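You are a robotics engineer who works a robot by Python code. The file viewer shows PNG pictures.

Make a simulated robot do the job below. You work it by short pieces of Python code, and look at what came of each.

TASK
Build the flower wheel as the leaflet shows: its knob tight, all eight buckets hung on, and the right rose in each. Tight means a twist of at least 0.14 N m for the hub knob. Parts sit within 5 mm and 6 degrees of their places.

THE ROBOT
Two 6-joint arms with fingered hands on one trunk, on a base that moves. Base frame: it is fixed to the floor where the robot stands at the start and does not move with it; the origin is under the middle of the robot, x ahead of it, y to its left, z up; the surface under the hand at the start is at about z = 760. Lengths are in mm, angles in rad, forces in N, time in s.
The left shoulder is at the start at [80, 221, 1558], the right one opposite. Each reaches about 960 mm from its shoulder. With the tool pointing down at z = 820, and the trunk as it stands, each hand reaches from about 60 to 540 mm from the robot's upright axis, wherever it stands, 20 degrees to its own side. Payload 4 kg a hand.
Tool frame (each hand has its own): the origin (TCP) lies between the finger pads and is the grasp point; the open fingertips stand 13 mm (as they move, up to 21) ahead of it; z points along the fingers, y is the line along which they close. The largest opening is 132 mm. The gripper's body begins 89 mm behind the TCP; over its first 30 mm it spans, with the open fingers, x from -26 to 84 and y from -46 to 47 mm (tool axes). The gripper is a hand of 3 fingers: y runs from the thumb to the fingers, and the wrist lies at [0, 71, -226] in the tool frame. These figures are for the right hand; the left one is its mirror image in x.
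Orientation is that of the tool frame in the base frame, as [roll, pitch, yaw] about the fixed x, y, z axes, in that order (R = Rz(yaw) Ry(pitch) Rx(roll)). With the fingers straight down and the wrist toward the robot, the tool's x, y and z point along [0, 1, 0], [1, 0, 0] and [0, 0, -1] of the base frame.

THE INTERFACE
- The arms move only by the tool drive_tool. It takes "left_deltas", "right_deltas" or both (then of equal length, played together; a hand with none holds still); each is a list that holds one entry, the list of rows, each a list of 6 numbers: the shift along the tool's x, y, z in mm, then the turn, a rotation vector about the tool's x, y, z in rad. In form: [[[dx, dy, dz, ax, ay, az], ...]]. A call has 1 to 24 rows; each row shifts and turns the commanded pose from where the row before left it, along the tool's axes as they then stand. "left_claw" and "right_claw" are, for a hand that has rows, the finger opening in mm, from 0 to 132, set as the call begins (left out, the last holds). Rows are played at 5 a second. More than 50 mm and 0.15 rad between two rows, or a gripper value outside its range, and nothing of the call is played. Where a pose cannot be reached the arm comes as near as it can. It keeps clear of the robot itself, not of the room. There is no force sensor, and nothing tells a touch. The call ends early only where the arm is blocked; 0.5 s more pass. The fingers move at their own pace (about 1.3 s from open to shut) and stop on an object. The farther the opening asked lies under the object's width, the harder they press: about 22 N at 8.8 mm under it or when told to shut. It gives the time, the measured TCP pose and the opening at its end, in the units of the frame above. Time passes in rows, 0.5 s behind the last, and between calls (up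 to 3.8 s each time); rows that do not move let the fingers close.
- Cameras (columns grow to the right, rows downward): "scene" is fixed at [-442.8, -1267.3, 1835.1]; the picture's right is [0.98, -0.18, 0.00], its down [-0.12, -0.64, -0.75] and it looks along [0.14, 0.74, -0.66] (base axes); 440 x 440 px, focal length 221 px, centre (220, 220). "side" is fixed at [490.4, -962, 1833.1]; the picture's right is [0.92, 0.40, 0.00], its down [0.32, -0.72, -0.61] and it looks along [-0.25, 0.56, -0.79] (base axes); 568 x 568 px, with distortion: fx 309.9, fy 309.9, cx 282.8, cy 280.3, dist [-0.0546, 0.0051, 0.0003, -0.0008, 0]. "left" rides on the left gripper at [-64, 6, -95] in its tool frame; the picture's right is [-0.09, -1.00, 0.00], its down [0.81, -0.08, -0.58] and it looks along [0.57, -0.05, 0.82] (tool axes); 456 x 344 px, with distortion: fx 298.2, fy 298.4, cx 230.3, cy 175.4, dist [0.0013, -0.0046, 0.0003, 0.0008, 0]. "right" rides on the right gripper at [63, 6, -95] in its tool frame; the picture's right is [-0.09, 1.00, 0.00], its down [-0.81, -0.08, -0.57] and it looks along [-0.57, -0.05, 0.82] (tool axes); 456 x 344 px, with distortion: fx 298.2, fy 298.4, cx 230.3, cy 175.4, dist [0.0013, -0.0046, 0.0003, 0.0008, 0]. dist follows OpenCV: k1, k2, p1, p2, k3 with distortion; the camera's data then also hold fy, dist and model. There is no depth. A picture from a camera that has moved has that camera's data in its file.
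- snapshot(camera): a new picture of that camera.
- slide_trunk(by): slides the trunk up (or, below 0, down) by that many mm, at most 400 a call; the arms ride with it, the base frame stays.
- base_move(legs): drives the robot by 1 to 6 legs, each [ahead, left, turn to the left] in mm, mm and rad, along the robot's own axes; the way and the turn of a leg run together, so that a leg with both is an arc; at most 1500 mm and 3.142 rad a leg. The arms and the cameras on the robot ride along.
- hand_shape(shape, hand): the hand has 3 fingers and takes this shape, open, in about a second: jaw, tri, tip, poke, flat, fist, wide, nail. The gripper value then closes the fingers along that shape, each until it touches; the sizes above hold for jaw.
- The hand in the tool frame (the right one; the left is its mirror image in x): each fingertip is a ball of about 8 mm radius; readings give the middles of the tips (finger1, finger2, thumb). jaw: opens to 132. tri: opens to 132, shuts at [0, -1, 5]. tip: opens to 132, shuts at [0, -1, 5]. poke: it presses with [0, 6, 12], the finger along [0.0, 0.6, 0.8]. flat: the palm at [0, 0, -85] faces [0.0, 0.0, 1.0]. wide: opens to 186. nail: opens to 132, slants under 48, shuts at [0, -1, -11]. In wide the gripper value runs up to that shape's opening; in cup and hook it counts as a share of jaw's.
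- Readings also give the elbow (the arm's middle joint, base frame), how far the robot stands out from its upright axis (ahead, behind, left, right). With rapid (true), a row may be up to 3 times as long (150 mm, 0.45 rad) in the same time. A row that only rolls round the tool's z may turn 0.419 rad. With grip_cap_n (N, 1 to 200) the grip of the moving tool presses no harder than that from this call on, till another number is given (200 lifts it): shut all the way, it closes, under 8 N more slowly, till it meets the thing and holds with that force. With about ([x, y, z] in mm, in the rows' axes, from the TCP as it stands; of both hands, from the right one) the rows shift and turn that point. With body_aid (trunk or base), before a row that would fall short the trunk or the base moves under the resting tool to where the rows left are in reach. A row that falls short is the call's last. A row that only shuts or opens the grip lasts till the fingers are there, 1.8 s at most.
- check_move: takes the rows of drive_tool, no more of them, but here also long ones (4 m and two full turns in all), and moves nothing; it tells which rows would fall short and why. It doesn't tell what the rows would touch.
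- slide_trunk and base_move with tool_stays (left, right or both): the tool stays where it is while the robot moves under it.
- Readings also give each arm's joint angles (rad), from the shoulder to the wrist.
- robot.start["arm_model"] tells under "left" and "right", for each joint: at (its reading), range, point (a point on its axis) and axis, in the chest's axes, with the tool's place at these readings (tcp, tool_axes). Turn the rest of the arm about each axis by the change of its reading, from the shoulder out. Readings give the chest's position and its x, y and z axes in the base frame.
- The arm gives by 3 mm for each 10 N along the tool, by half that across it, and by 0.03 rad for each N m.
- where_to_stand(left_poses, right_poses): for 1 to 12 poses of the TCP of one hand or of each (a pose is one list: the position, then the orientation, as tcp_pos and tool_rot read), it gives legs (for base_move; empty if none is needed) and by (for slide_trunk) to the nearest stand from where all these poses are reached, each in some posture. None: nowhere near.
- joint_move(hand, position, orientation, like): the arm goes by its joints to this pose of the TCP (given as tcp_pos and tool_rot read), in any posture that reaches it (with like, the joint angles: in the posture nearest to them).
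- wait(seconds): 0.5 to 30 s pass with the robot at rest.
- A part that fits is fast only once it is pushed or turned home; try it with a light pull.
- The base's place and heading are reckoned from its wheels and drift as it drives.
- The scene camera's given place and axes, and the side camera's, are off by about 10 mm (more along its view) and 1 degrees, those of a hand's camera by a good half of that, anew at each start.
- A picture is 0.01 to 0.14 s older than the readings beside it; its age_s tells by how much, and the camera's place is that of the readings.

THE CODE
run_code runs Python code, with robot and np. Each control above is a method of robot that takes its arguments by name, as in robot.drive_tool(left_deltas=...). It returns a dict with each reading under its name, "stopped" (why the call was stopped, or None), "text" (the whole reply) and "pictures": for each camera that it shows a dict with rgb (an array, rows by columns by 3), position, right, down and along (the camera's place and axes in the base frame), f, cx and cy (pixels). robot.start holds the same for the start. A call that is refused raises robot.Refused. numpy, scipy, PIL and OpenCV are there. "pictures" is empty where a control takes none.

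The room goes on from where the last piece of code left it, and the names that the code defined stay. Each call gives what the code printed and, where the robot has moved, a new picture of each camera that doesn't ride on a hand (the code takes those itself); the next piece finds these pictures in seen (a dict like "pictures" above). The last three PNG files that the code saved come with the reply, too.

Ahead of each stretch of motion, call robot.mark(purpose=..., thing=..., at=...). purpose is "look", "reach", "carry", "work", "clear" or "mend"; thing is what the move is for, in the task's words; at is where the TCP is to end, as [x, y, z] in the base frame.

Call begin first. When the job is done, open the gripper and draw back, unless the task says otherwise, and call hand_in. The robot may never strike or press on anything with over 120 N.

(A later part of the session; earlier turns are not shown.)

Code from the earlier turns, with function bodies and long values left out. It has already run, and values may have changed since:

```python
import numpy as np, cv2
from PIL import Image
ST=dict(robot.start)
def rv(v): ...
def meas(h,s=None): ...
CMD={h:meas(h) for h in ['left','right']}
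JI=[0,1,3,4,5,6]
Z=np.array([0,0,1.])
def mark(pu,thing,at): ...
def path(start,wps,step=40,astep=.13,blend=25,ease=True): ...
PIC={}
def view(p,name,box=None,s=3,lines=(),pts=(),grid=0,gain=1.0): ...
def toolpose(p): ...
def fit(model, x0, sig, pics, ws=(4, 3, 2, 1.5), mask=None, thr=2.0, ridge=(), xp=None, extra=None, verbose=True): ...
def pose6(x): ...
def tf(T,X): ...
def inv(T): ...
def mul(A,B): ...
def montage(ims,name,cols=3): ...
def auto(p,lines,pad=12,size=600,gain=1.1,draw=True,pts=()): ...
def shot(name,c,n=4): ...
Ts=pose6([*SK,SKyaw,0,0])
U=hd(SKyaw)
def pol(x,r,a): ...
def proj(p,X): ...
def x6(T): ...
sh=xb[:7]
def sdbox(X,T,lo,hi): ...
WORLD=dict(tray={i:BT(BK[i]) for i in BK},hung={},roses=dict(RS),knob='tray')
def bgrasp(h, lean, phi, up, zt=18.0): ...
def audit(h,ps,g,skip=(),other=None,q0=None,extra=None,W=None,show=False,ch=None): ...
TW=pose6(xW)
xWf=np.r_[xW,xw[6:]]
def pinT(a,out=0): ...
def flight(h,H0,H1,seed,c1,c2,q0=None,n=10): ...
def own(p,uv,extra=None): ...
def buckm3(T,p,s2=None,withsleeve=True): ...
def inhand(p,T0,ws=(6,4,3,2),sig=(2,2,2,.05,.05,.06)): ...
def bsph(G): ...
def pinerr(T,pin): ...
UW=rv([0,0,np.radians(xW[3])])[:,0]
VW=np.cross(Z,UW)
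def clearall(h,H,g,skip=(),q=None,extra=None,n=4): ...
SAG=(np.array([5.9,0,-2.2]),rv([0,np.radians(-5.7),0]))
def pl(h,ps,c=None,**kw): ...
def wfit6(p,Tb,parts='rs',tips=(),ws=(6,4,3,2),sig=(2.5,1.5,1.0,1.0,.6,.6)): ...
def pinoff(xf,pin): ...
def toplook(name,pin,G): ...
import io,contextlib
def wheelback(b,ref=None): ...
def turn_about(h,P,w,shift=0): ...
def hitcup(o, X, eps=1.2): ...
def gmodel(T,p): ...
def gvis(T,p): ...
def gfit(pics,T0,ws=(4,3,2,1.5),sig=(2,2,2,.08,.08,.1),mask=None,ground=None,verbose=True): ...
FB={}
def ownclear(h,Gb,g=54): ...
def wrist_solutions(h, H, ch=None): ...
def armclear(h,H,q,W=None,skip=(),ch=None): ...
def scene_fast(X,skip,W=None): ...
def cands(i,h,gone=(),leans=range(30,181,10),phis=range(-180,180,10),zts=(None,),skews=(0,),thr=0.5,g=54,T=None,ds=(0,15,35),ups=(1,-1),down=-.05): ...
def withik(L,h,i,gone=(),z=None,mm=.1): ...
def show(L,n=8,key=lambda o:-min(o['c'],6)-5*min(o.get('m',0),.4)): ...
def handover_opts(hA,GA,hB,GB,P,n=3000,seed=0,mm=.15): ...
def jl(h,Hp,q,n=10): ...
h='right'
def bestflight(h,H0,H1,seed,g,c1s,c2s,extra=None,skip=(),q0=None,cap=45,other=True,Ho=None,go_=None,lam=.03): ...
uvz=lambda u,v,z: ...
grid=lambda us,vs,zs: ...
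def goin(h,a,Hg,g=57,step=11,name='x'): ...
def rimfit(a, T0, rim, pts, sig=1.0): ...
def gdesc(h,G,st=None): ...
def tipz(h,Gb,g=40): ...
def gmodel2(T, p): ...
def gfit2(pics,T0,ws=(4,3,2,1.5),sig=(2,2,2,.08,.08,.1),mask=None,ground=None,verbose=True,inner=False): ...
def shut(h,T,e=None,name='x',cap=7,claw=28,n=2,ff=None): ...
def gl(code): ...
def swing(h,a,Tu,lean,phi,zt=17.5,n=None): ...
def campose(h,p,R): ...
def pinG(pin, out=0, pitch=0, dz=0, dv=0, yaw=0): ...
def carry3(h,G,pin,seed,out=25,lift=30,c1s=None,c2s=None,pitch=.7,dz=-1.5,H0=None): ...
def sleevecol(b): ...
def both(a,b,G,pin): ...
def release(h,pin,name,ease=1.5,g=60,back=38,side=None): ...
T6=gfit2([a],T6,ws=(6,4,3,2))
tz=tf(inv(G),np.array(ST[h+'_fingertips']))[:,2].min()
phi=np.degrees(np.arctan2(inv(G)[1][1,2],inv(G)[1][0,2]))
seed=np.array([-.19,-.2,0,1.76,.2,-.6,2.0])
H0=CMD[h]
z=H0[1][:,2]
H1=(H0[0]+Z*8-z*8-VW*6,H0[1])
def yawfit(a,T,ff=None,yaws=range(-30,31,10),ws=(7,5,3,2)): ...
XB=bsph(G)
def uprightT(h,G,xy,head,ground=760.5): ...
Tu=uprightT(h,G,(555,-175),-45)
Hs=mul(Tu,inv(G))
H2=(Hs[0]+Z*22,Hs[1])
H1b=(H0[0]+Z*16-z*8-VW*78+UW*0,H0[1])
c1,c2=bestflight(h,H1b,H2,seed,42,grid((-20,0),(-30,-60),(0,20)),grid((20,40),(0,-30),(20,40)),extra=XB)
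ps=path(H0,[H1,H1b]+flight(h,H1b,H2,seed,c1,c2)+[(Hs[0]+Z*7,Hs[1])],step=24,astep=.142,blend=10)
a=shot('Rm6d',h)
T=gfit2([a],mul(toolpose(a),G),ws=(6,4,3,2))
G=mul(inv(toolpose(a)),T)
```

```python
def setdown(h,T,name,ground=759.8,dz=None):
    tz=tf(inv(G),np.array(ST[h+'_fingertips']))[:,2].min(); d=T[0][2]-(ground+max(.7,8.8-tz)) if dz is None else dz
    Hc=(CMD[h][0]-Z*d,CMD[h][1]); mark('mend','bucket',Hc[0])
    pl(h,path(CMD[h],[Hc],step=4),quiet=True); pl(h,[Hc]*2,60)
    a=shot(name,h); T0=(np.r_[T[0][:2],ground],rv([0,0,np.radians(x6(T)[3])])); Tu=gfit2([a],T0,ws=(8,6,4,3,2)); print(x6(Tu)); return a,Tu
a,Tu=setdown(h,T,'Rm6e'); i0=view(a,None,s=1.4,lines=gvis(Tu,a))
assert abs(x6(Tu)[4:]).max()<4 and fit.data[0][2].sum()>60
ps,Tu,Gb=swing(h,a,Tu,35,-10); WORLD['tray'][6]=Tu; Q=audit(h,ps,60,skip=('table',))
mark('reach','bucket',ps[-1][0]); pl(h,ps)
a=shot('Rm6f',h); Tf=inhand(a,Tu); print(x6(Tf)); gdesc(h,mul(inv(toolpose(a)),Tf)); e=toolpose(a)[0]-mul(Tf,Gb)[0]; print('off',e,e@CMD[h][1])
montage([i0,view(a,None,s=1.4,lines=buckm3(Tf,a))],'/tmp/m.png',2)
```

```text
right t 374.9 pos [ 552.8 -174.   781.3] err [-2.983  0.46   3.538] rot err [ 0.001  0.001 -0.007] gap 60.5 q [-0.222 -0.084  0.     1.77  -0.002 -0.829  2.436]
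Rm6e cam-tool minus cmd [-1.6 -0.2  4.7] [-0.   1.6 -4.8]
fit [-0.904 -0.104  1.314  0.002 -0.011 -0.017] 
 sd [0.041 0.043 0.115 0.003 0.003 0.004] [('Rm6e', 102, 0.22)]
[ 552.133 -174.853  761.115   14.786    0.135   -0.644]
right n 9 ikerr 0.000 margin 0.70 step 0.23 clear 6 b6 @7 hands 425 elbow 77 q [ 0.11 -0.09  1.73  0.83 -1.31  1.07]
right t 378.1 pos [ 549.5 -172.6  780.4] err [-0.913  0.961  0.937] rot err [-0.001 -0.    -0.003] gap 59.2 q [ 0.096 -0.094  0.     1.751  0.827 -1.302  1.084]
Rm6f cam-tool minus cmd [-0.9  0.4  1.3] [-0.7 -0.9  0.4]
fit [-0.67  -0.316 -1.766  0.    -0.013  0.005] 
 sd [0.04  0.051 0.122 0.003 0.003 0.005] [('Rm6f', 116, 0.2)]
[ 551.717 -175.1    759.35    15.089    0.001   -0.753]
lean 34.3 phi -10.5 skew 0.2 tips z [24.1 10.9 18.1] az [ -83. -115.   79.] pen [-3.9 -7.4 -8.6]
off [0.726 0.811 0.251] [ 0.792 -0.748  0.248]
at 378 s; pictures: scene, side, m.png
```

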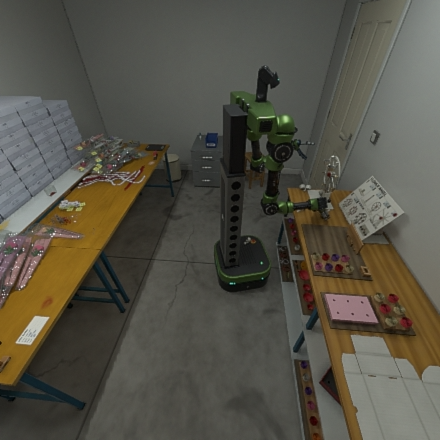

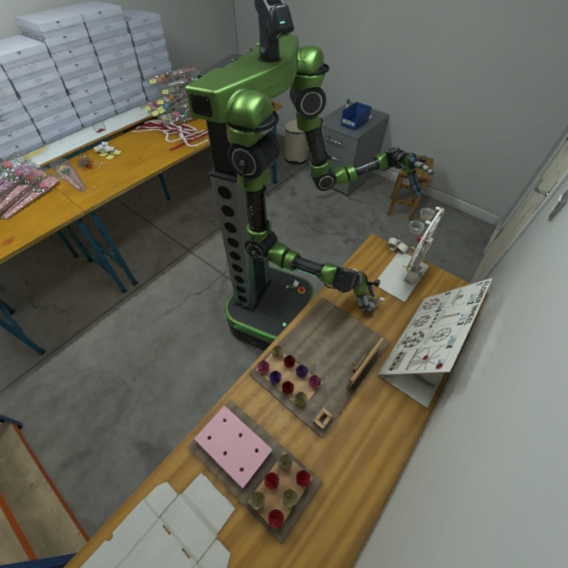

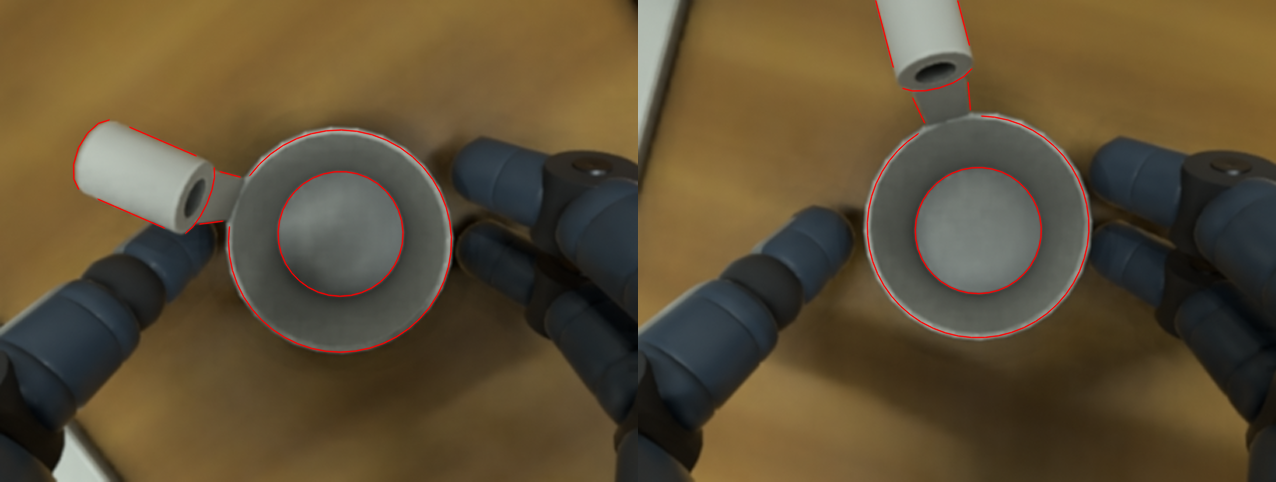

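```python
pl(h,[CMD[h]]*4,28,grip_cap_n=7)
a=shot('Rm6g',h); T=inhand(a,Tf); G=mul(inv(toolpose(a)),T); gdesc(h,G); print(x6(T)); WORLD['tray'].pop(6)
ps,Hs=carry3(h,G,337.5,np.array([-.38,.07,0,1.94,.1,-1.13,2.2]),lift=24,pitch=.9,dz=-1.5,c1s=grid((-20,-50),(0,),(30,60)),c2s=grid((-30,-60),(0,),(0,-20)))
Q=audit(h,ps,42,extra=bsph(G),show=True)
```

```text
right t 379.7 pos [ 550.  -172.9  779.9] err [-0.413  0.661  0.437] rot err [-0.001 -0.    -0.002] gap 41.8 q [ 0.098 -0.094  0.     1.749  0.829 -1.304  1.08 ]
Rm6g cam-tool minus cmd [-0.4  0.1  0.8] [ 0.6 -1.   1.6]
fit [-0.65  -0.33   0.537 -0.002 -0.017  0.022] 
 sd [0.039 0.059 0.123 0.003 0.003 0.005] [('Rm6g', 103, 0.15)]
lean 33.3 phi -11.7 skew 0.2 tips z [22.6  9.6 17.2] az [ -77. -119.   76.] pen [1.3 1.1 0. ]
[ 551.414 -175.372  759.894   16.341   -0.133   -1.752]
[(array([-20.,   0.,  30.]), array([-30.,   0., -20.]), np.float64(58.4), 171, np.float64(0.35)), (array([-20.,   0.,  30.]), array([-30.,   0.,   0.]), np.float64(58.5), 171, np.float64(0.35))]
right n 12 ikerr 0.000 margin 0.50 step 0.22 clear 6 wheel @11 hands 300 elbow 80 q [-0.41  0.05  1.98  0.1  -1.17  2.24]
0 [ 550. -173.  800.] [ 0.1  -0.09  1.8   0.81 -1.34  1.13] 18 table 461 87
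1 [ 539. -159.  823.] [-0.   -0.11  1.91  0.67 -1.32  1.35] 41 table 438 81
2 [ 530. -131.  843.] [-0.13 -0.12  1.99  0.54 -1.29  1.56] 61 table 406 80
3 [ 524. -102.  861.] [-0.25 -0.11  2.04  0.41 -1.26  1.75] 64 wheel 373 82
4 [522. -73. 880.] [-0.36 -0.08  2.07  0.28 -1.23  1.95] 52 wheel 340 85
5 [528. -54. 897.] [-0.44 -0.04  2.07  0.14 -1.2   2.17] 45 wheel 314 89
6 [543. -54. 905.] [-0.45 -0.    2.04  0.06 -1.18  2.28] 30 wheel 302 94
7 [556. -57. 904.] [-0.43  0.03  2.01  0.08 -1.17  2.26] 17 wheel 301 99
8 [559. -58. 904.] [-0.42  0.03  2.    0.09 -1.17  2.26] 13 wheel 300 100
9 [562. -59. 904.] [-0.42  0.04  1.99  0.09 -1.17  2.25] 10 wheel 300 101
10 [565. -60. 904.] [-0.41  0.04  1.98  0.09 -1.17  2.25] 7 wheel 300 102
11 [566. -60. 904.] [-0.41  0.05  1.98  0.1  -1.17  2.24] 6 wheel 300 103
right n 12 ikerr 0.000 margin 0.50 step 0.22 clear 6 wheel @11 hands 300 elbow 80 q [-0.41  0.05  1.98  0.1  -1.17  2.24]
at 380 s; pictures: scene, side
```

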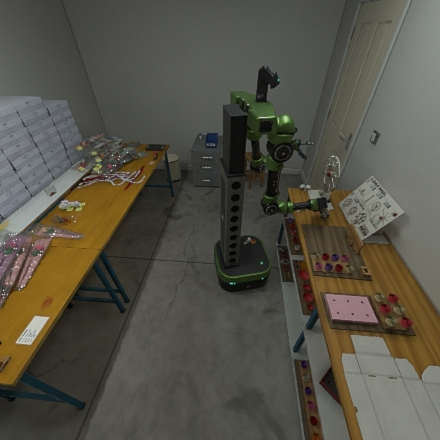

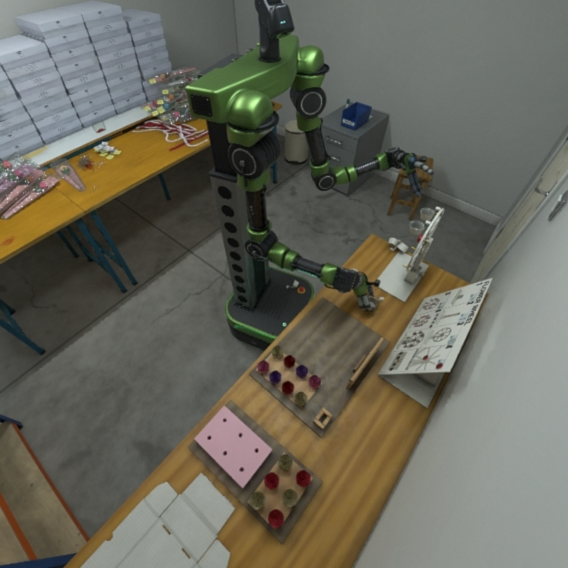

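```python
mark('carry','bucket',Hs[0]); pl(h,ps,28,grip_cap_n=18)
a,b,T,G,xf,xb=toplook('m6p',337.5,G); gdesc(h,G)
```

```text
right t 383.4 pos [564.3 -59.6 906.6] err [-1.927  0.472  2.377] rot err [-0.001 -0.    -0.004] gap 39.6 q [-0.422  0.04   0.     1.995  0.082 -1.175  2.26 ]
Rm6p cam-tool minus cmd [-0.9 -0.5  1.3] [-0.9  2.1 -4.6]
fit [ 0.218 -0.314 -0.052 -0.003 -0.029  0.005] 
 sd [0.053 0.071 0.151 0.004 0.003 0.006] [('Rm6p', 100, 0.24)]
raw (array([-26.41,  -0.75,   0.73]), array([-0.2, -0.7,  0. ]))
by readings (array([-27.77,  -0.12,   1.91]), array([-0.2, -0.8,  0.1]))
aligned (array([-26.41,  -0.75,   0.73]), array([-0.2, -0.7,  0. ]))
fit [ 0.737  0.501 -0.182  0.581  0.094 -0.076] 
 sd [1.251 0.786 0.769 0.412 0.461 0.477] [('Rm6p', 17, 0.1)]
pin by own cam [ 2.02  0.47 -0.4 ]
Lm6p cam-tool minus cmd [-2.2 -1.3  1.7] [ 0.1 -3.8  1.4]
fit [-0.498 -0.247  0.007  0.312  0.146 -0.21 ] 
 sd [0.212 0.351 0.169 0.08  0.065 0.075] [('Lm6p', 284, 0.22)]
pin by observer [ 0.34 -0.18 -0.34]
both (array([-26.46,  -0.69,   0.68]), array([-0.1, -0.7,  0.3]))
lean 31.6 phi -12.4 skew 0.4 tips z [22.6  9.7 17.1] az [ -78. -120.   75.] pen [3.9 1.7 2.5]
at 383 s; pictures: scene, side, m.png
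```

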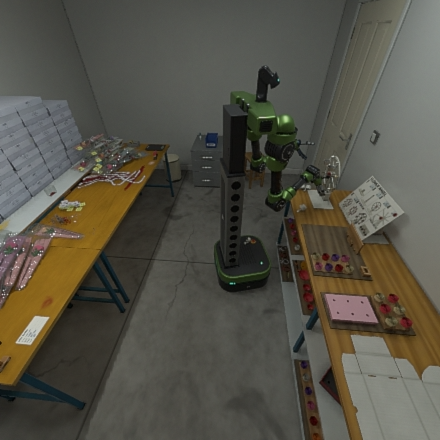

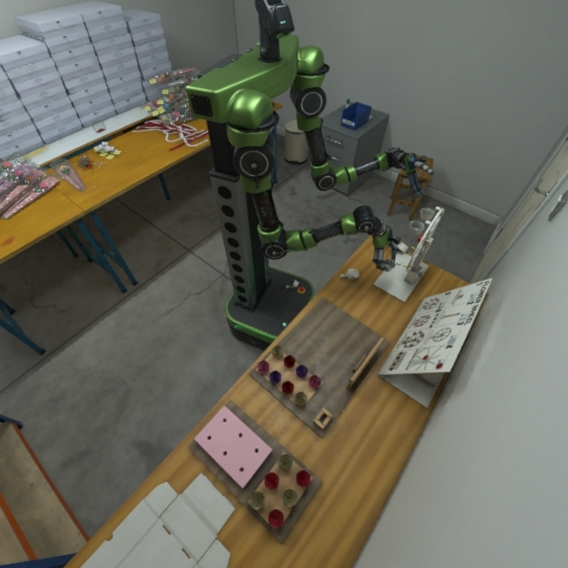

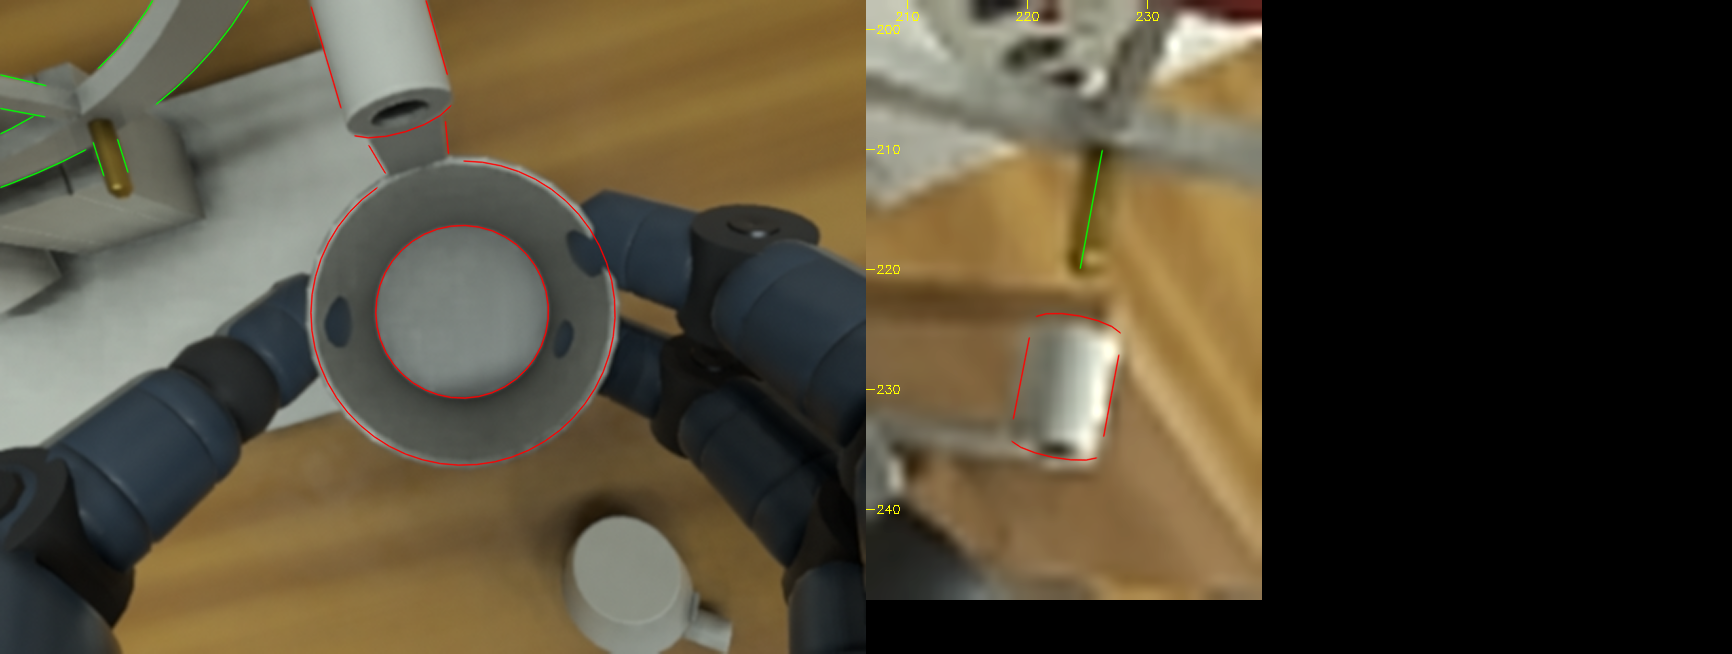

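```python
def nudge(h,a,T,du,dv=0,dz=0,pitch=0,yaw=0,roll=0,step=2.5):
    Pp=tf(T,(36,0,sh[3]))+(CMD[h][0]-toolpose(a)[0])
    Hc=turn_about(h,Pp,VW*np.radians(pitch)+Z*np.radians(yaw)+UW*np.radians(roll),UW*du+VW*dv+Z*dz)
    mark('work','bucket',Hc[0]); pl(h,path(CMD[h],[Hc],step=step,astep=.03,ease=False),quiet=True)
def look2(name,G,pin,h='right'):
    a=shot(h[0].upper()+name,h); oh='left' if h=='right' else 'right'; b=shot(oh[0].upper()+name,oh)
    T,G,po,gap=both(a,b,G,pin); return a,b,T,G,po,gap
def pinview(b,pin,po=None,s=11,r=(14,24)):
    c=proj(b,tf(TW,pol(-20,129.9,pin))[None])[0]; return view(b,None,(c[0]-r[0],c[1]-r[1],c[0]+r[0],c[1]+r[1]),s=s,grid=5)
nudge(h,a,T,7.0,1.0,-1.0,1.4)
a,b,T,G,po,gap=look2('m6q',G,337.5); print(wheelback(b))
montage([pinview(b,337.5)],'/tmp/m.png',1)
```

```text
Rm6q cam-tool minus cmd [ 0.2 -1.5  2.6] [ 0.4  0.4 -3.7]
Lm6q cam-tool minus cmd [-2.2 -1.2  1.7] [ 0.1 -3.9  1.4]
sleeve (array([-18.  ,  -0.48,   0.64]), array([-0.1,  0.8,  0.2])) pin [ 0.39 -0.13 -0.4 ] gap 18.4
   pin by own cam [ 2.57  0.71 -0.22] rel [-20.6  -1.2   0.9]
(array([0.05, 0.27, 0.98]), array([-0.14,  0.02,  0.96]))
at 385 s; pictures: scene, side, m.png
```

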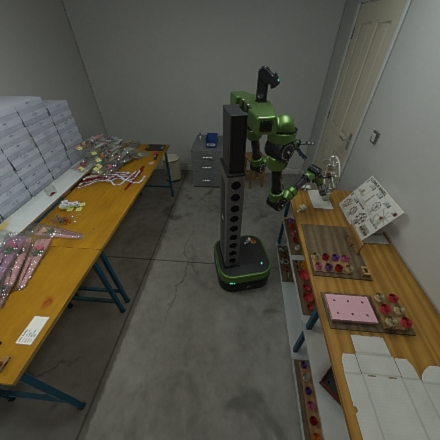

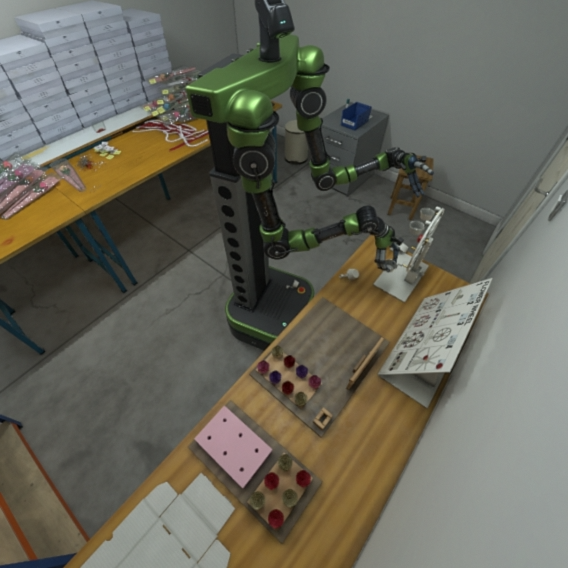

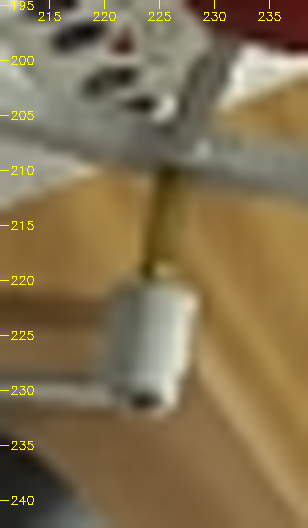

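```python
def slide(h,pin,G,gap,name,first=(0,0),nmax=6,lim=3.4,du0=3.8,zt=.2,vt=0,gain=.5,own=True):
    ims=[]; dv,dz=first
    for k in range(nmax):
        du=min(du0,gap+.8); Hc=(CMD[h][0]+UW*du+VW*dv+Z*dz,CMD[h][1]); mark('work','bucket',Hc[0])
        pl(h,path(CMD[h],[Hc],step=2.0,ease=False),quiet=True)
        with contextlib.redirect_stdout(io.StringIO()):
            oh='left' if h=='right' else 'right'; a=shot(h[0].upper()+name+str(k),h); b=shot(oh[0].upper()+name+str(k),oh)
        T,G,po,gap=both(a,b,G,pin); ims.append(pinview(b,pin,s=8)); e=pinerr(T,pin)
        if abs(po[0])>lim or gap<.3 or e[1][1]<-2.2: break
        dz=np.clip(gain*(zt-(e[0][2]-po[2])),-.6,.3); dv=np.clip(gain*(vt-e[0][1]),-.4,.4)
    m=proj(a,tf(T,(sh[4],0,sh[3]))[None])[0]; ims.append(view(a,None,(m[0]-55,m[1]-50,m[0]+55,m[1]+45),s=4))
    montage(ims,'/tmp/m.png',len(ims)); return a,b,T,G,po,gap
a,b,T,G,po,gap=slide(h,337.5,G,gap,'m6r',first=(.7,-1.1),vt=.3); print(wheelback(b))
```

```text
sleeve (array([-16.99,   0.99,  -0.97]), array([-0.1,  0.6,  0.2])) pin [ 0.62 -0.14 -0.28] gap 17.6
   pin by own cam [ 0.8   0.82 -0.5 ] rel [-17.8   0.2  -0.5]
sleeve (array([-12.76,   0.49,  -0.5 ]), array([-0.1,  0.2,  0.5])) pin [ 3.12 -0.27 -0.23] gap 15.9
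   pin by own cam [-1.61 -1.09 -0.42] rel [-11.2   1.6  -0.1]
sleeve (array([-8.96,  0.05, -0.06]), array([-0.2,  0.1,  0.3])) pin [ 2.95  0.06 -0.94] gap 11.9
   pin by own cam [ 3.51  0.47 -0.56] rel [-12.5  -0.4   0.5]
sleeve (array([-4.27, -0.48,  0.23]), array([-0.4,  0. ,  0.3])) pin [ 2.91 -0.03 -0.61] gap 7.2
   pin by own cam [ 3.8  -0.35 -0.21] rel [-8.1 -0.1  0.4]
sleeve (array([0.03, 0.08, 0.71]), array([-0.4, -0.3,  0.4])) pin [ 1.62 -0.01 -1.04] gap 1.6
   pin by own cam [ 3.11  0.61 -0.66] rel [-3.1 -0.5  1.4]
sleeve (array([-0.11,  0.46, -1.4 ]), array([-0.4, -0.3,  0.3])) pin [ 0.45  0.52 -1.52] gap 0.6
   pin by own cam [ 0.94 -0.2  -1.32] rel [-1.   0.7 -0.1]
(array([0.08, 0.29, 0.97]), array([-0.04,  0.08,  0.98]))
at 390 s; pictures: scene, side
```

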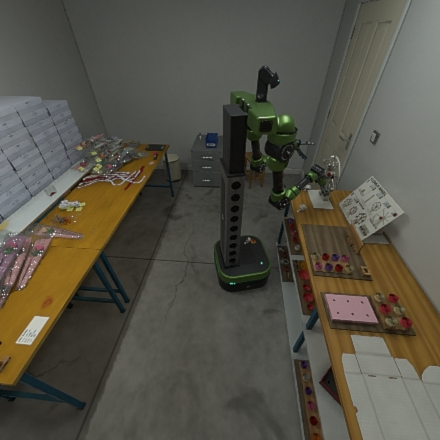

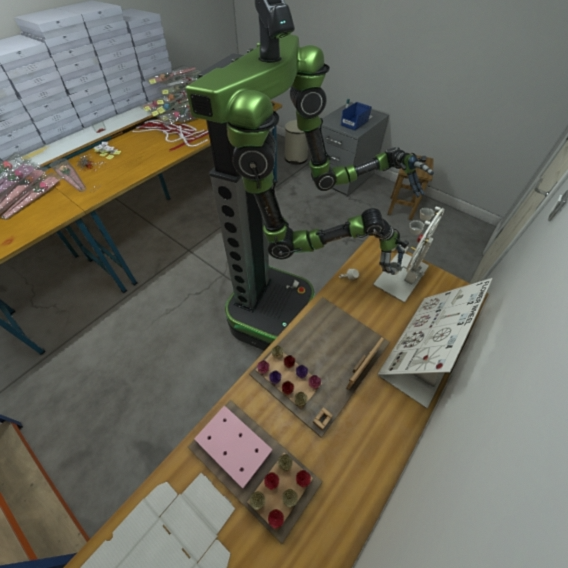

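View /tmp/m.png

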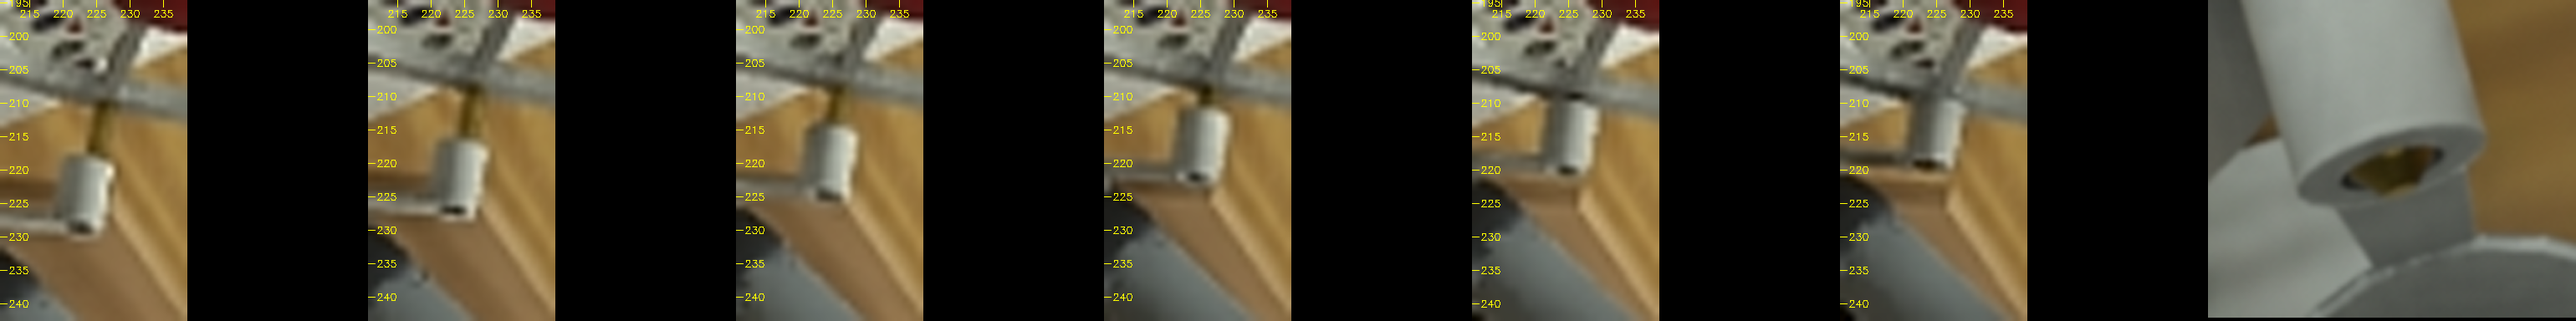

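```python
a,b,T,G,po,gap=slide(h,337.5,G,.8,'m6s',first=(0,.7),nmax=1); print(wheelback(b)); os_=Image.open('/tmp/m.png'); os_.save('/tmp/a.png')
```

```text
sleeve (array([1.43, 0.31, 0.82]), array([-0.5, -0.4,  0.3])) pin [ 2.42  0.16 -0.59] gap 1.0
   pin by own cam [ 2.3   0.26 -0.23] rel [-0.9  0.   1. ]
(array([ 0.37, -0.25,  0.95]), array([-0.04,  0.1 ,  0.98]))
at 390 s; pictures: scene, side, m.png, a.png
```

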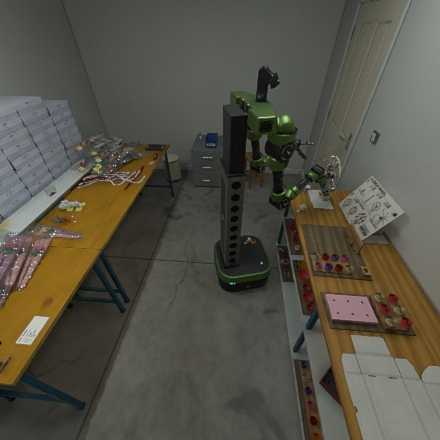

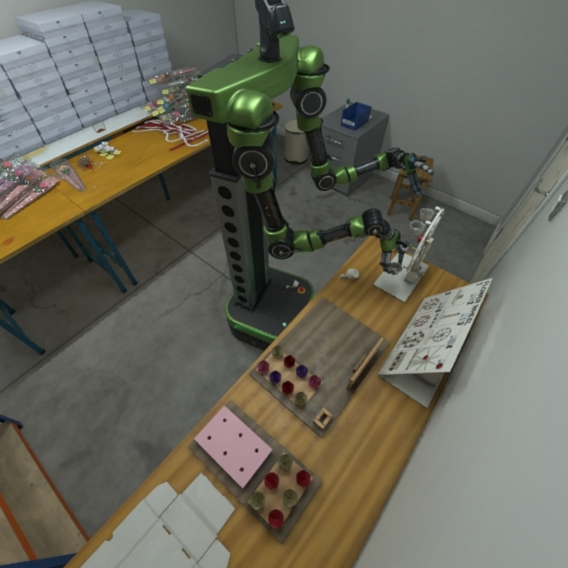

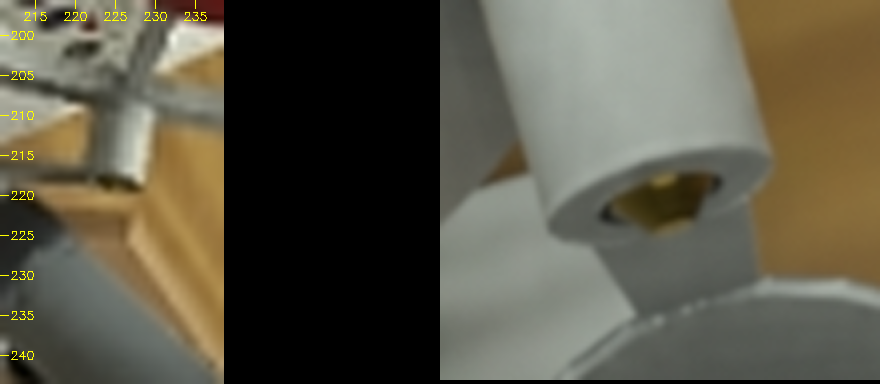

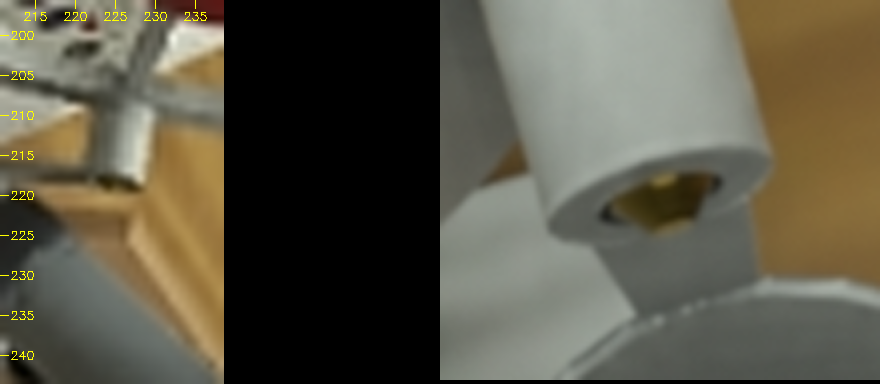

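```python
H0=(CMD[h][0]-UW*1.5,CMD[h][1]); z=H0[1][:,2]
audit(h,path(H0,[(H0[0]-z*16-U*1,H0[1]),(H0[0]-z*32-U*38,H0[1])],step=10,blend=6,ease=False),60,show=True)
a,T=release(h,337.5,'Rm6u')
b=shot('Lm6u','left',8); print(wheelback(b)); xb=wfit6(b,T,parts='rsp',ws=(4,3,2,1.5)); print([pinoff(xb,p_) for p_ in (22.5,337.5,112.5)])
montage([view(a,None,s=1.7,lines=buckm3(T,a)),view(b,None,(120,100,365,260),s=3.6,grid=20)],'/tmp/m.png',2)
```

```text
0 [589. -63. 911.] [-0.38  0.11  1.93  0.13 -1.2   2.22] 6 wheel 294 118
1 [583. -61. 917.] [-0.39  0.11  1.95  0.13 -1.22  2.24] 12 wheel 291 116
2 [575. -58. 920.] [-0.4   0.1   1.98  0.11 -1.23  2.25] 20 wheel 290 113
3 [567. -56. 922.] [-0.42  0.08  2.    0.1  -1.24  2.26] 28 h67.5 289 109
4 [559. -53. 925.] [-0.43  0.07  2.03  0.09 -1.25  2.28] 31 h67.5 288 106
5 [550. -50. 928.] [-0.45  0.06  2.05  0.08 -1.26  2.29] 35 h67.5 287 103
6 [542. -48. 930.] [-0.46  0.04  2.07  0.06 -1.27  2.31] 39 h67.5 287 101
right n 7 ikerr 0.000 margin 0.49 step 0.03 clear 6 wheel @0 hands 287 elbow 101 q [-0.46  0.04  2.07  0.06 -1.27  2.31]
right t 393.4 pos [541.2 -48.3 933.1] err [-0.974 -0.58   2.7  ] rot err [-0.001  0.001 -0.006] gap 59.8 q [-0.469  0.044  0.     2.087  0.052 -1.286  2.321]
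Rm6u cam-tool minus cmd [-1.5  1.1  3.3] [ 1.2  2.8 -4.9]
hung (array([-2.54,  3.02,  0.65]), array([-0.5, -6.9, -0.1]))
Lm6u cam-tool minus cmd [-2.4 -1.2  1.7] [-0.1 -4.   1.2]
(array([0.06, 0.18, 0.98]), array([ 0.14, -0.29,  0.92]))
fit [-0.61  -0.216  0.196  0.057  1.066 -0.497] 
 sd [0.206 0.346 0.163 0.075 0.066 0.073] [('Lm6u', 271, 0.17)]
[array([-0.9 , -1.12, -2.16]), array([-0.04,  0.73, -2.13]), array([-1.7 , -2.47,  0.98])]
at 393 s; pictures: scene, side, m.png
```

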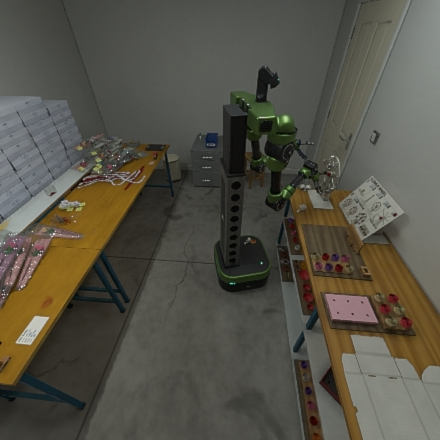

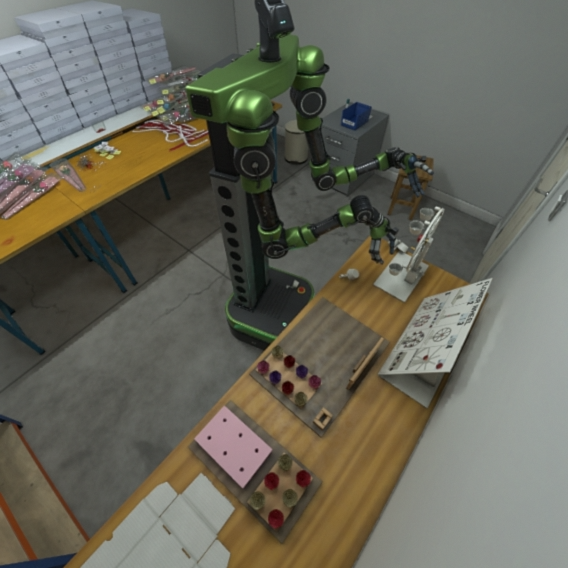

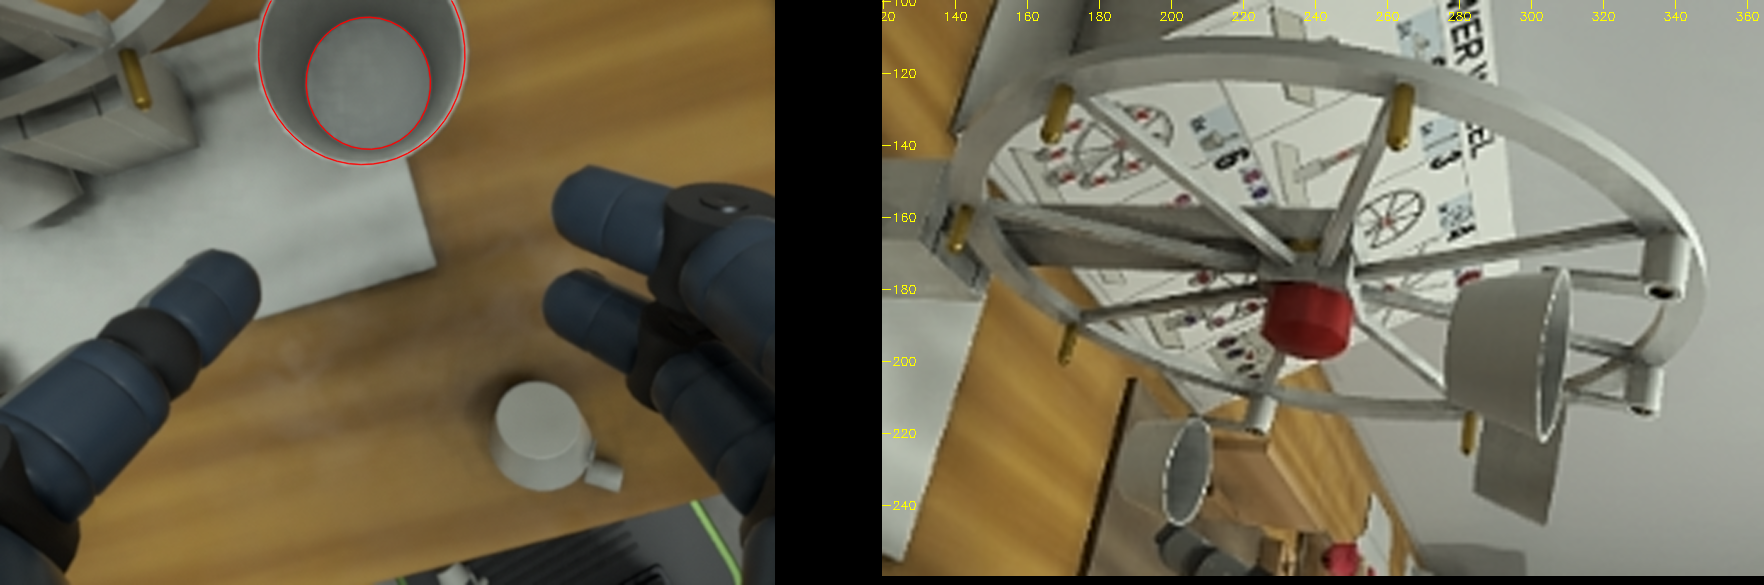

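```python
montage([view(PIC[n],None,(270,155,355,250),s=7,grid=10) for n in ('Lm7ref','Lm7u','Lm6u')],'/tmp/a.png',3)
def hungfit(b,pin,xw=None,T0=None,verbose=True):
    # bucket hung on its pin: slide, sag and swing only
    Tw=pose6((xWf if xw is None else xw)[:6]); P0=tf(Tw,pol(-3,129.9,pin)); R0=pinT(pin)[1]; c=np.array([sh[5],0,sh[3]])
    def Tof(x):
        R=R0@rv([0,0,np.radians(x[3])])@rv([0,np.radians(x[1]),0])@rv([np.radians(x[2]),0,0]); return P0-Tw[1][:,0]*x[0]+Z*x[4]-R@c,R
    oth=[q_ for q_ in WORLD['hung'] if q_!=pin]
    def m(p,uv):
        ok=gmodel.vis.copy(); X=gmodel.X; o=p['position']
        for q_ in oth: Tq=WORLD['hung'][q_]; ok&=~hitcup(tf(inv(Tq),o),tf(inv(Tq),X))
        return ok&own(p,uv) if p['cam'] in ('left','right') else ok
    x=fit(lambda x,p:gmodel(Tof(x),p),[1.5,-5,0,0,.5],[3,3,1.5,1.5,.6],[b],ws=(4,3,2,1.5),mask=m,verbose=False)
    if verbose: print(pin,'out %.1f sag %.1f swing %.1f yaw %.1f dz %.1f'%tuple(x),'sd',fit.sd.round(2),int((fit.data[0][2]>0).sum()))
    return Tof(x),x
for n in ('Lm7ref','Lm7u','Lm6u'):
    p=PIC[n]
    with contextlib.redirect_stdout(io.StringIO()): xw=wfit6(p,mul(pinT(112.5),SAG),parts='rsp',ws=(4,3,2,1.5))
    print(n,(xw-xWf)[:6].round(2))
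    for pin in (112.5,67.5,337.5)[:{'Lm7ref':1,'Lm7u':2,'Lm6u':3}[n]]: hungfit(p,pin,xw)
```

```text
Lm7ref [-0.34  0.13  0.13 -0.13  0.06 -0.08]
112.5 out 0.5 sag -3.5 swing 3.4 yaw -0.2 dz 0.8 sd [0.3  0.32 0.4  1.03 0.18] 110
Lm7u [-0.6  -0.04  0.12  0.34  0.18 -0.22]
112.5 out 1.6 sag -5.3 swing -1.4 yaw 0.0 dz 0.8 sd [0.29 0.31 0.43 1.05 0.2 ] 112
67.5 out 0.3 sag -4.4 swing 2.8 yaw 0.4 dz 0.9 sd [0.28 0.42 0.54 1.3  0.26] 101
Lm6u [-0.65 -0.04  0.2   0.06  1.07 -0.5 ]
112.5 out 2.8 sag -6.3 swing -1.1 yaw -0.3 dz 0.9 sd [0.33 0.32 0.45 1.1  0.2 ] 107
67.5 out 1.0 sag -5.9 swing 3.9 yaw 0.4 dz 0.9 sd [0.3  0.33 0.44 1.35 0.23] 98
337.5 out 0.0 sag -4.1 swing -0.7 yaw -0.3 dz 0.9 sd [0.33 0.58 0.67 1.29 0.35] 113
at 393 s; pictures: a.png
```

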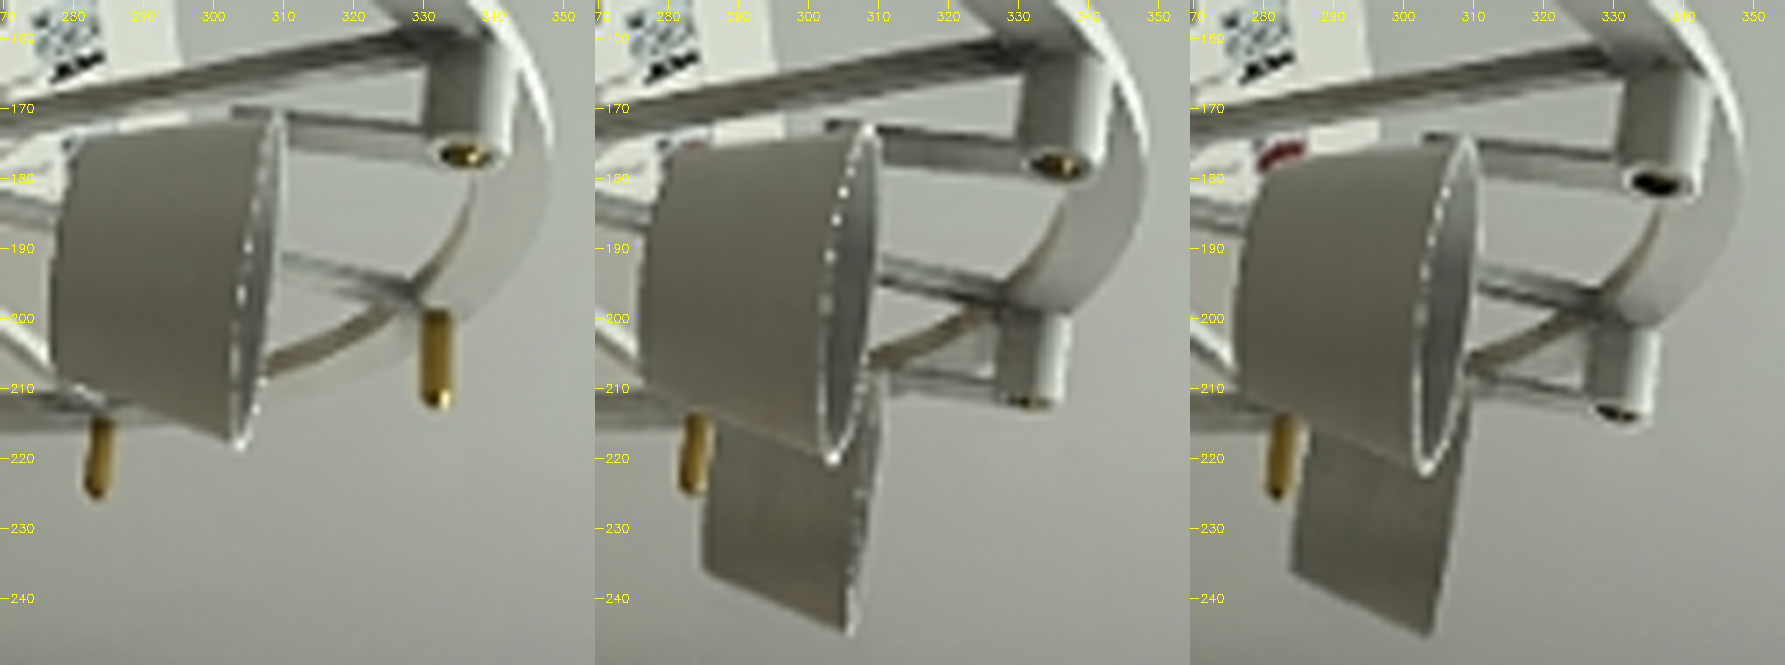

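```python
seq=[n for n in PIC if n.startswith('Lm') or n in ('Lb6C','Lf0')]
for n in seq:
    p=PIC[n]
    with contextlib.redirect_stdout(io.StringIO()): xw=wfit6(p,mul(pinT(112.5),SAG),parts='rsp',ws=(5,4,3,2,1.5))
    _,x=hungfit(p,112.5,xw,verbose=False); s_='%-7s t=%.1f pin %s roll %.2f | out %.1f sag %.1f swing %.1f'%(n,p['st']['clock'],pinoff(xw,112.5).round(1),(xw-xWf)[4],*x[:3])
    if p['st']['clock']>361: _,x=hungfit(p,67.5,xw,verbose=False); s_+=' | out %.1f sag %.1f swing %.1f'%tuple(x[:3])
    print(s_)
```

```text
Lb6C    t=323.6 pin [-0.2 -0.1  0.2] roll 0.10 | out 0.4 sag -4.0 swing 3.0
Lf0     t=323.6 pin [-0.2 -0.1  0.2] roll 0.10 | out 0.4 sag -4.0 swing 3.1
Lm7c    t=331.0 pin [-0.3 -0.   0.1] roll 0.11 | out 0.5 sag -3.5 swing 3.6
Lm7ref  t=347.7 pin [-0.4 -0.1  0.2] roll 0.06 | out 0.5 sag -3.5 swing 3.4
Lm7p    t=352.1 pin [-0.3 -0.   0.2] roll 0.07 | out -0.3 sag -3.8 swing 3.3
Lm7q    t=353.2 pin [ 0.  -0.4  0.2] roll 0.12 | out 0.4 sag -3.2 swing 3.2
Lm7r0   t=354.0 pin [ 1.1 -0.8  0.5] roll 0.15 | out 0.7 sag -2.5 swing 2.3
Lm7r1   t=355.0 pin [-0.6 -0.9  0.4] roll 0.24 | out 0.6 sag -3.2 swing 1.9
Lm7s0   t=355.8 pin [ 0.4 -1.7  0.8] roll 0.66 | out 0.9 sag -2.7 swing 2.8
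Lm7s1   t=356.6 pin [-0.2 -1.1  0.4] roll 0.25 | out 1.0 sag -3.2 swing 1.5
Lm7s2   t=357.5 pin [-0.1 -0.8  0.3] roll 0.14 | out 1.1 sag -3.4 swing 0.7
Lm7t    t=358.3 pin [ 0.3 -1.2  0.5] roll 0.36 | out 1.4 sag -2.7 swing 1.6
Lm7u    t=361.4 pin [-1.3 -0.7  0.2] roll 0.18 | out 1.6 sag -5.3 swing -1.4 | out 0.3 sag -4.4 swing 2.8
Lm6p    t=383.4 pin [-1.2 -0.6  0.1] roll 0.13 | out 1.4 sag -5.4 swing -1.3 | out 0.1 sag -5.0 swing 1.8
Lm6q    t=384.7 pin [-1.2 -0.5  0.1] roll 0.13 | out 1.5 sag -5.4 swing -1.1 | out 0.2 sag -5.2 swing 1.7
Lm6r0   t=385.6 pin [-1.5 -0.6  0.2] roll 0.16 | out 1.5 sag -5.3 swing -1.5 | out 0.0 sag -4.9 swing 3.3
Lm6r1   t=386.4 pin [-0.4 -0.9  0.4] roll 0.21 | out 1.7 sag -4.8 swing -1.6 | out 0.5 sag -5.0 swing 3.4
Lm6r2   t=387.2 pin [-0.5 -1.6  0.7] roll 0.55 | out 1.6 sag -5.0 swing -1.8 | out 0.3 sag -5.0 swing 3.5
Lm6r3   t=387.9 pin [-0.4 -1.3  0.6] roll 0.40 | out 1.7 sag -4.9 swing -1.8 | out 0.6 sag -5.0 swing 3.4
Lm6r4   t=388.8 pin [-1.  -1.6  0.6] roll 0.54 | out 2.4 sag -5.6 swing -1.7 | out 0.9 sag -5.0 swing 3.5
Lm6r5   t=389.5 pin [-1.6 -1.9  0.9] roll 0.81 | out 1.6 sag -5.7 swing -2.2 | out 1.1 sag -5.7 swing 3.8
Lm6s0   t=390.2 pin [-0.5 -0.9  0.4] roll 0.35 | out 2.8 sag -5.5 swing -1.9 | out 1.1 sag -5.1 swing 3.5
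Lm6u    t=393.4 pin [-1.7 -2.5  1. ] roll 1.07 | out 2.8 sag -6.3 swing -1.1 | out 1.0 sag -5.9 swing 3.9
at 393 s; pictures: none, as the robot has not moved
```

```python
def occm(others,socket=False):
    def m(p,uv):
        ok=np.ones(len(uv),bool); X=gmodel.X; o=p['position']
        for Tq in others+([WORLD['hung'][112.5]] if p['name'] in ('Rf0','Rm7u','Rm7p') else [])+([WORLD['hung'][67.5]] if p['name'] in ('Rm7u',) else []): ok&=~hitcup(tf(inv(Tq),o),tf(inv(Tq),X))
        if socket:
            t=np.linspace(.01,.5,60)[:,None,None]; Y=(X[None]*(1-t)+o*t).reshape(-1,3)
            ok&=(sdbox(Y,Ts,(-20,-27,-70),(20,27,0)).reshape(60,-1).min(0)>0.3)
        return ok
    return m
P5=[PIC[n] for n in ('Lm6u','Rm7u','Rm6a')]
T5=gfit(P5,FB[5],ws=(5,4,3,2),sig=(4,4,4,.2,.2,.2),mask=occm([],True),ground=765.5); print(tf(T5,(0,0,18)),T5[1][:,2],T5[1][:,0])
montage([auto(p,gvis(T5,p),pad=12,size=560) for p in P5+[PIC['Rm6u']]],'/tmp/a.png',4)
P4=[PIC[n] for n in ('Rf0','Rm7p','Rm7u','Rm6a','Rm7a','S13')]
montage([auto(p,gvis(FB[4],p)+[(l,(0,255,0)) for l in gvis(FB[3],p)] if 0 else gvis(FB[4],p)+gvis(FB[3],p),pad=10,size=520) for p in P4],'/tmp/b.png',3)
```

```text
fit [ 0.335 -0.177 -0.344 -0.005 -0.006 -0.004] 
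 sd [0.107 0.22  0.158 0.007 0.004 0.012] [('Lm6u', 110, 0.31), ('Rm7u', 90, 0.74), ('Rm6a', 31, 0.51)]
[679.709  88.545 789.775] [ 0.902 -0.095  0.421] [ 0.377 -0.3   -0.876]
at 393 s; pictures: b.png
```

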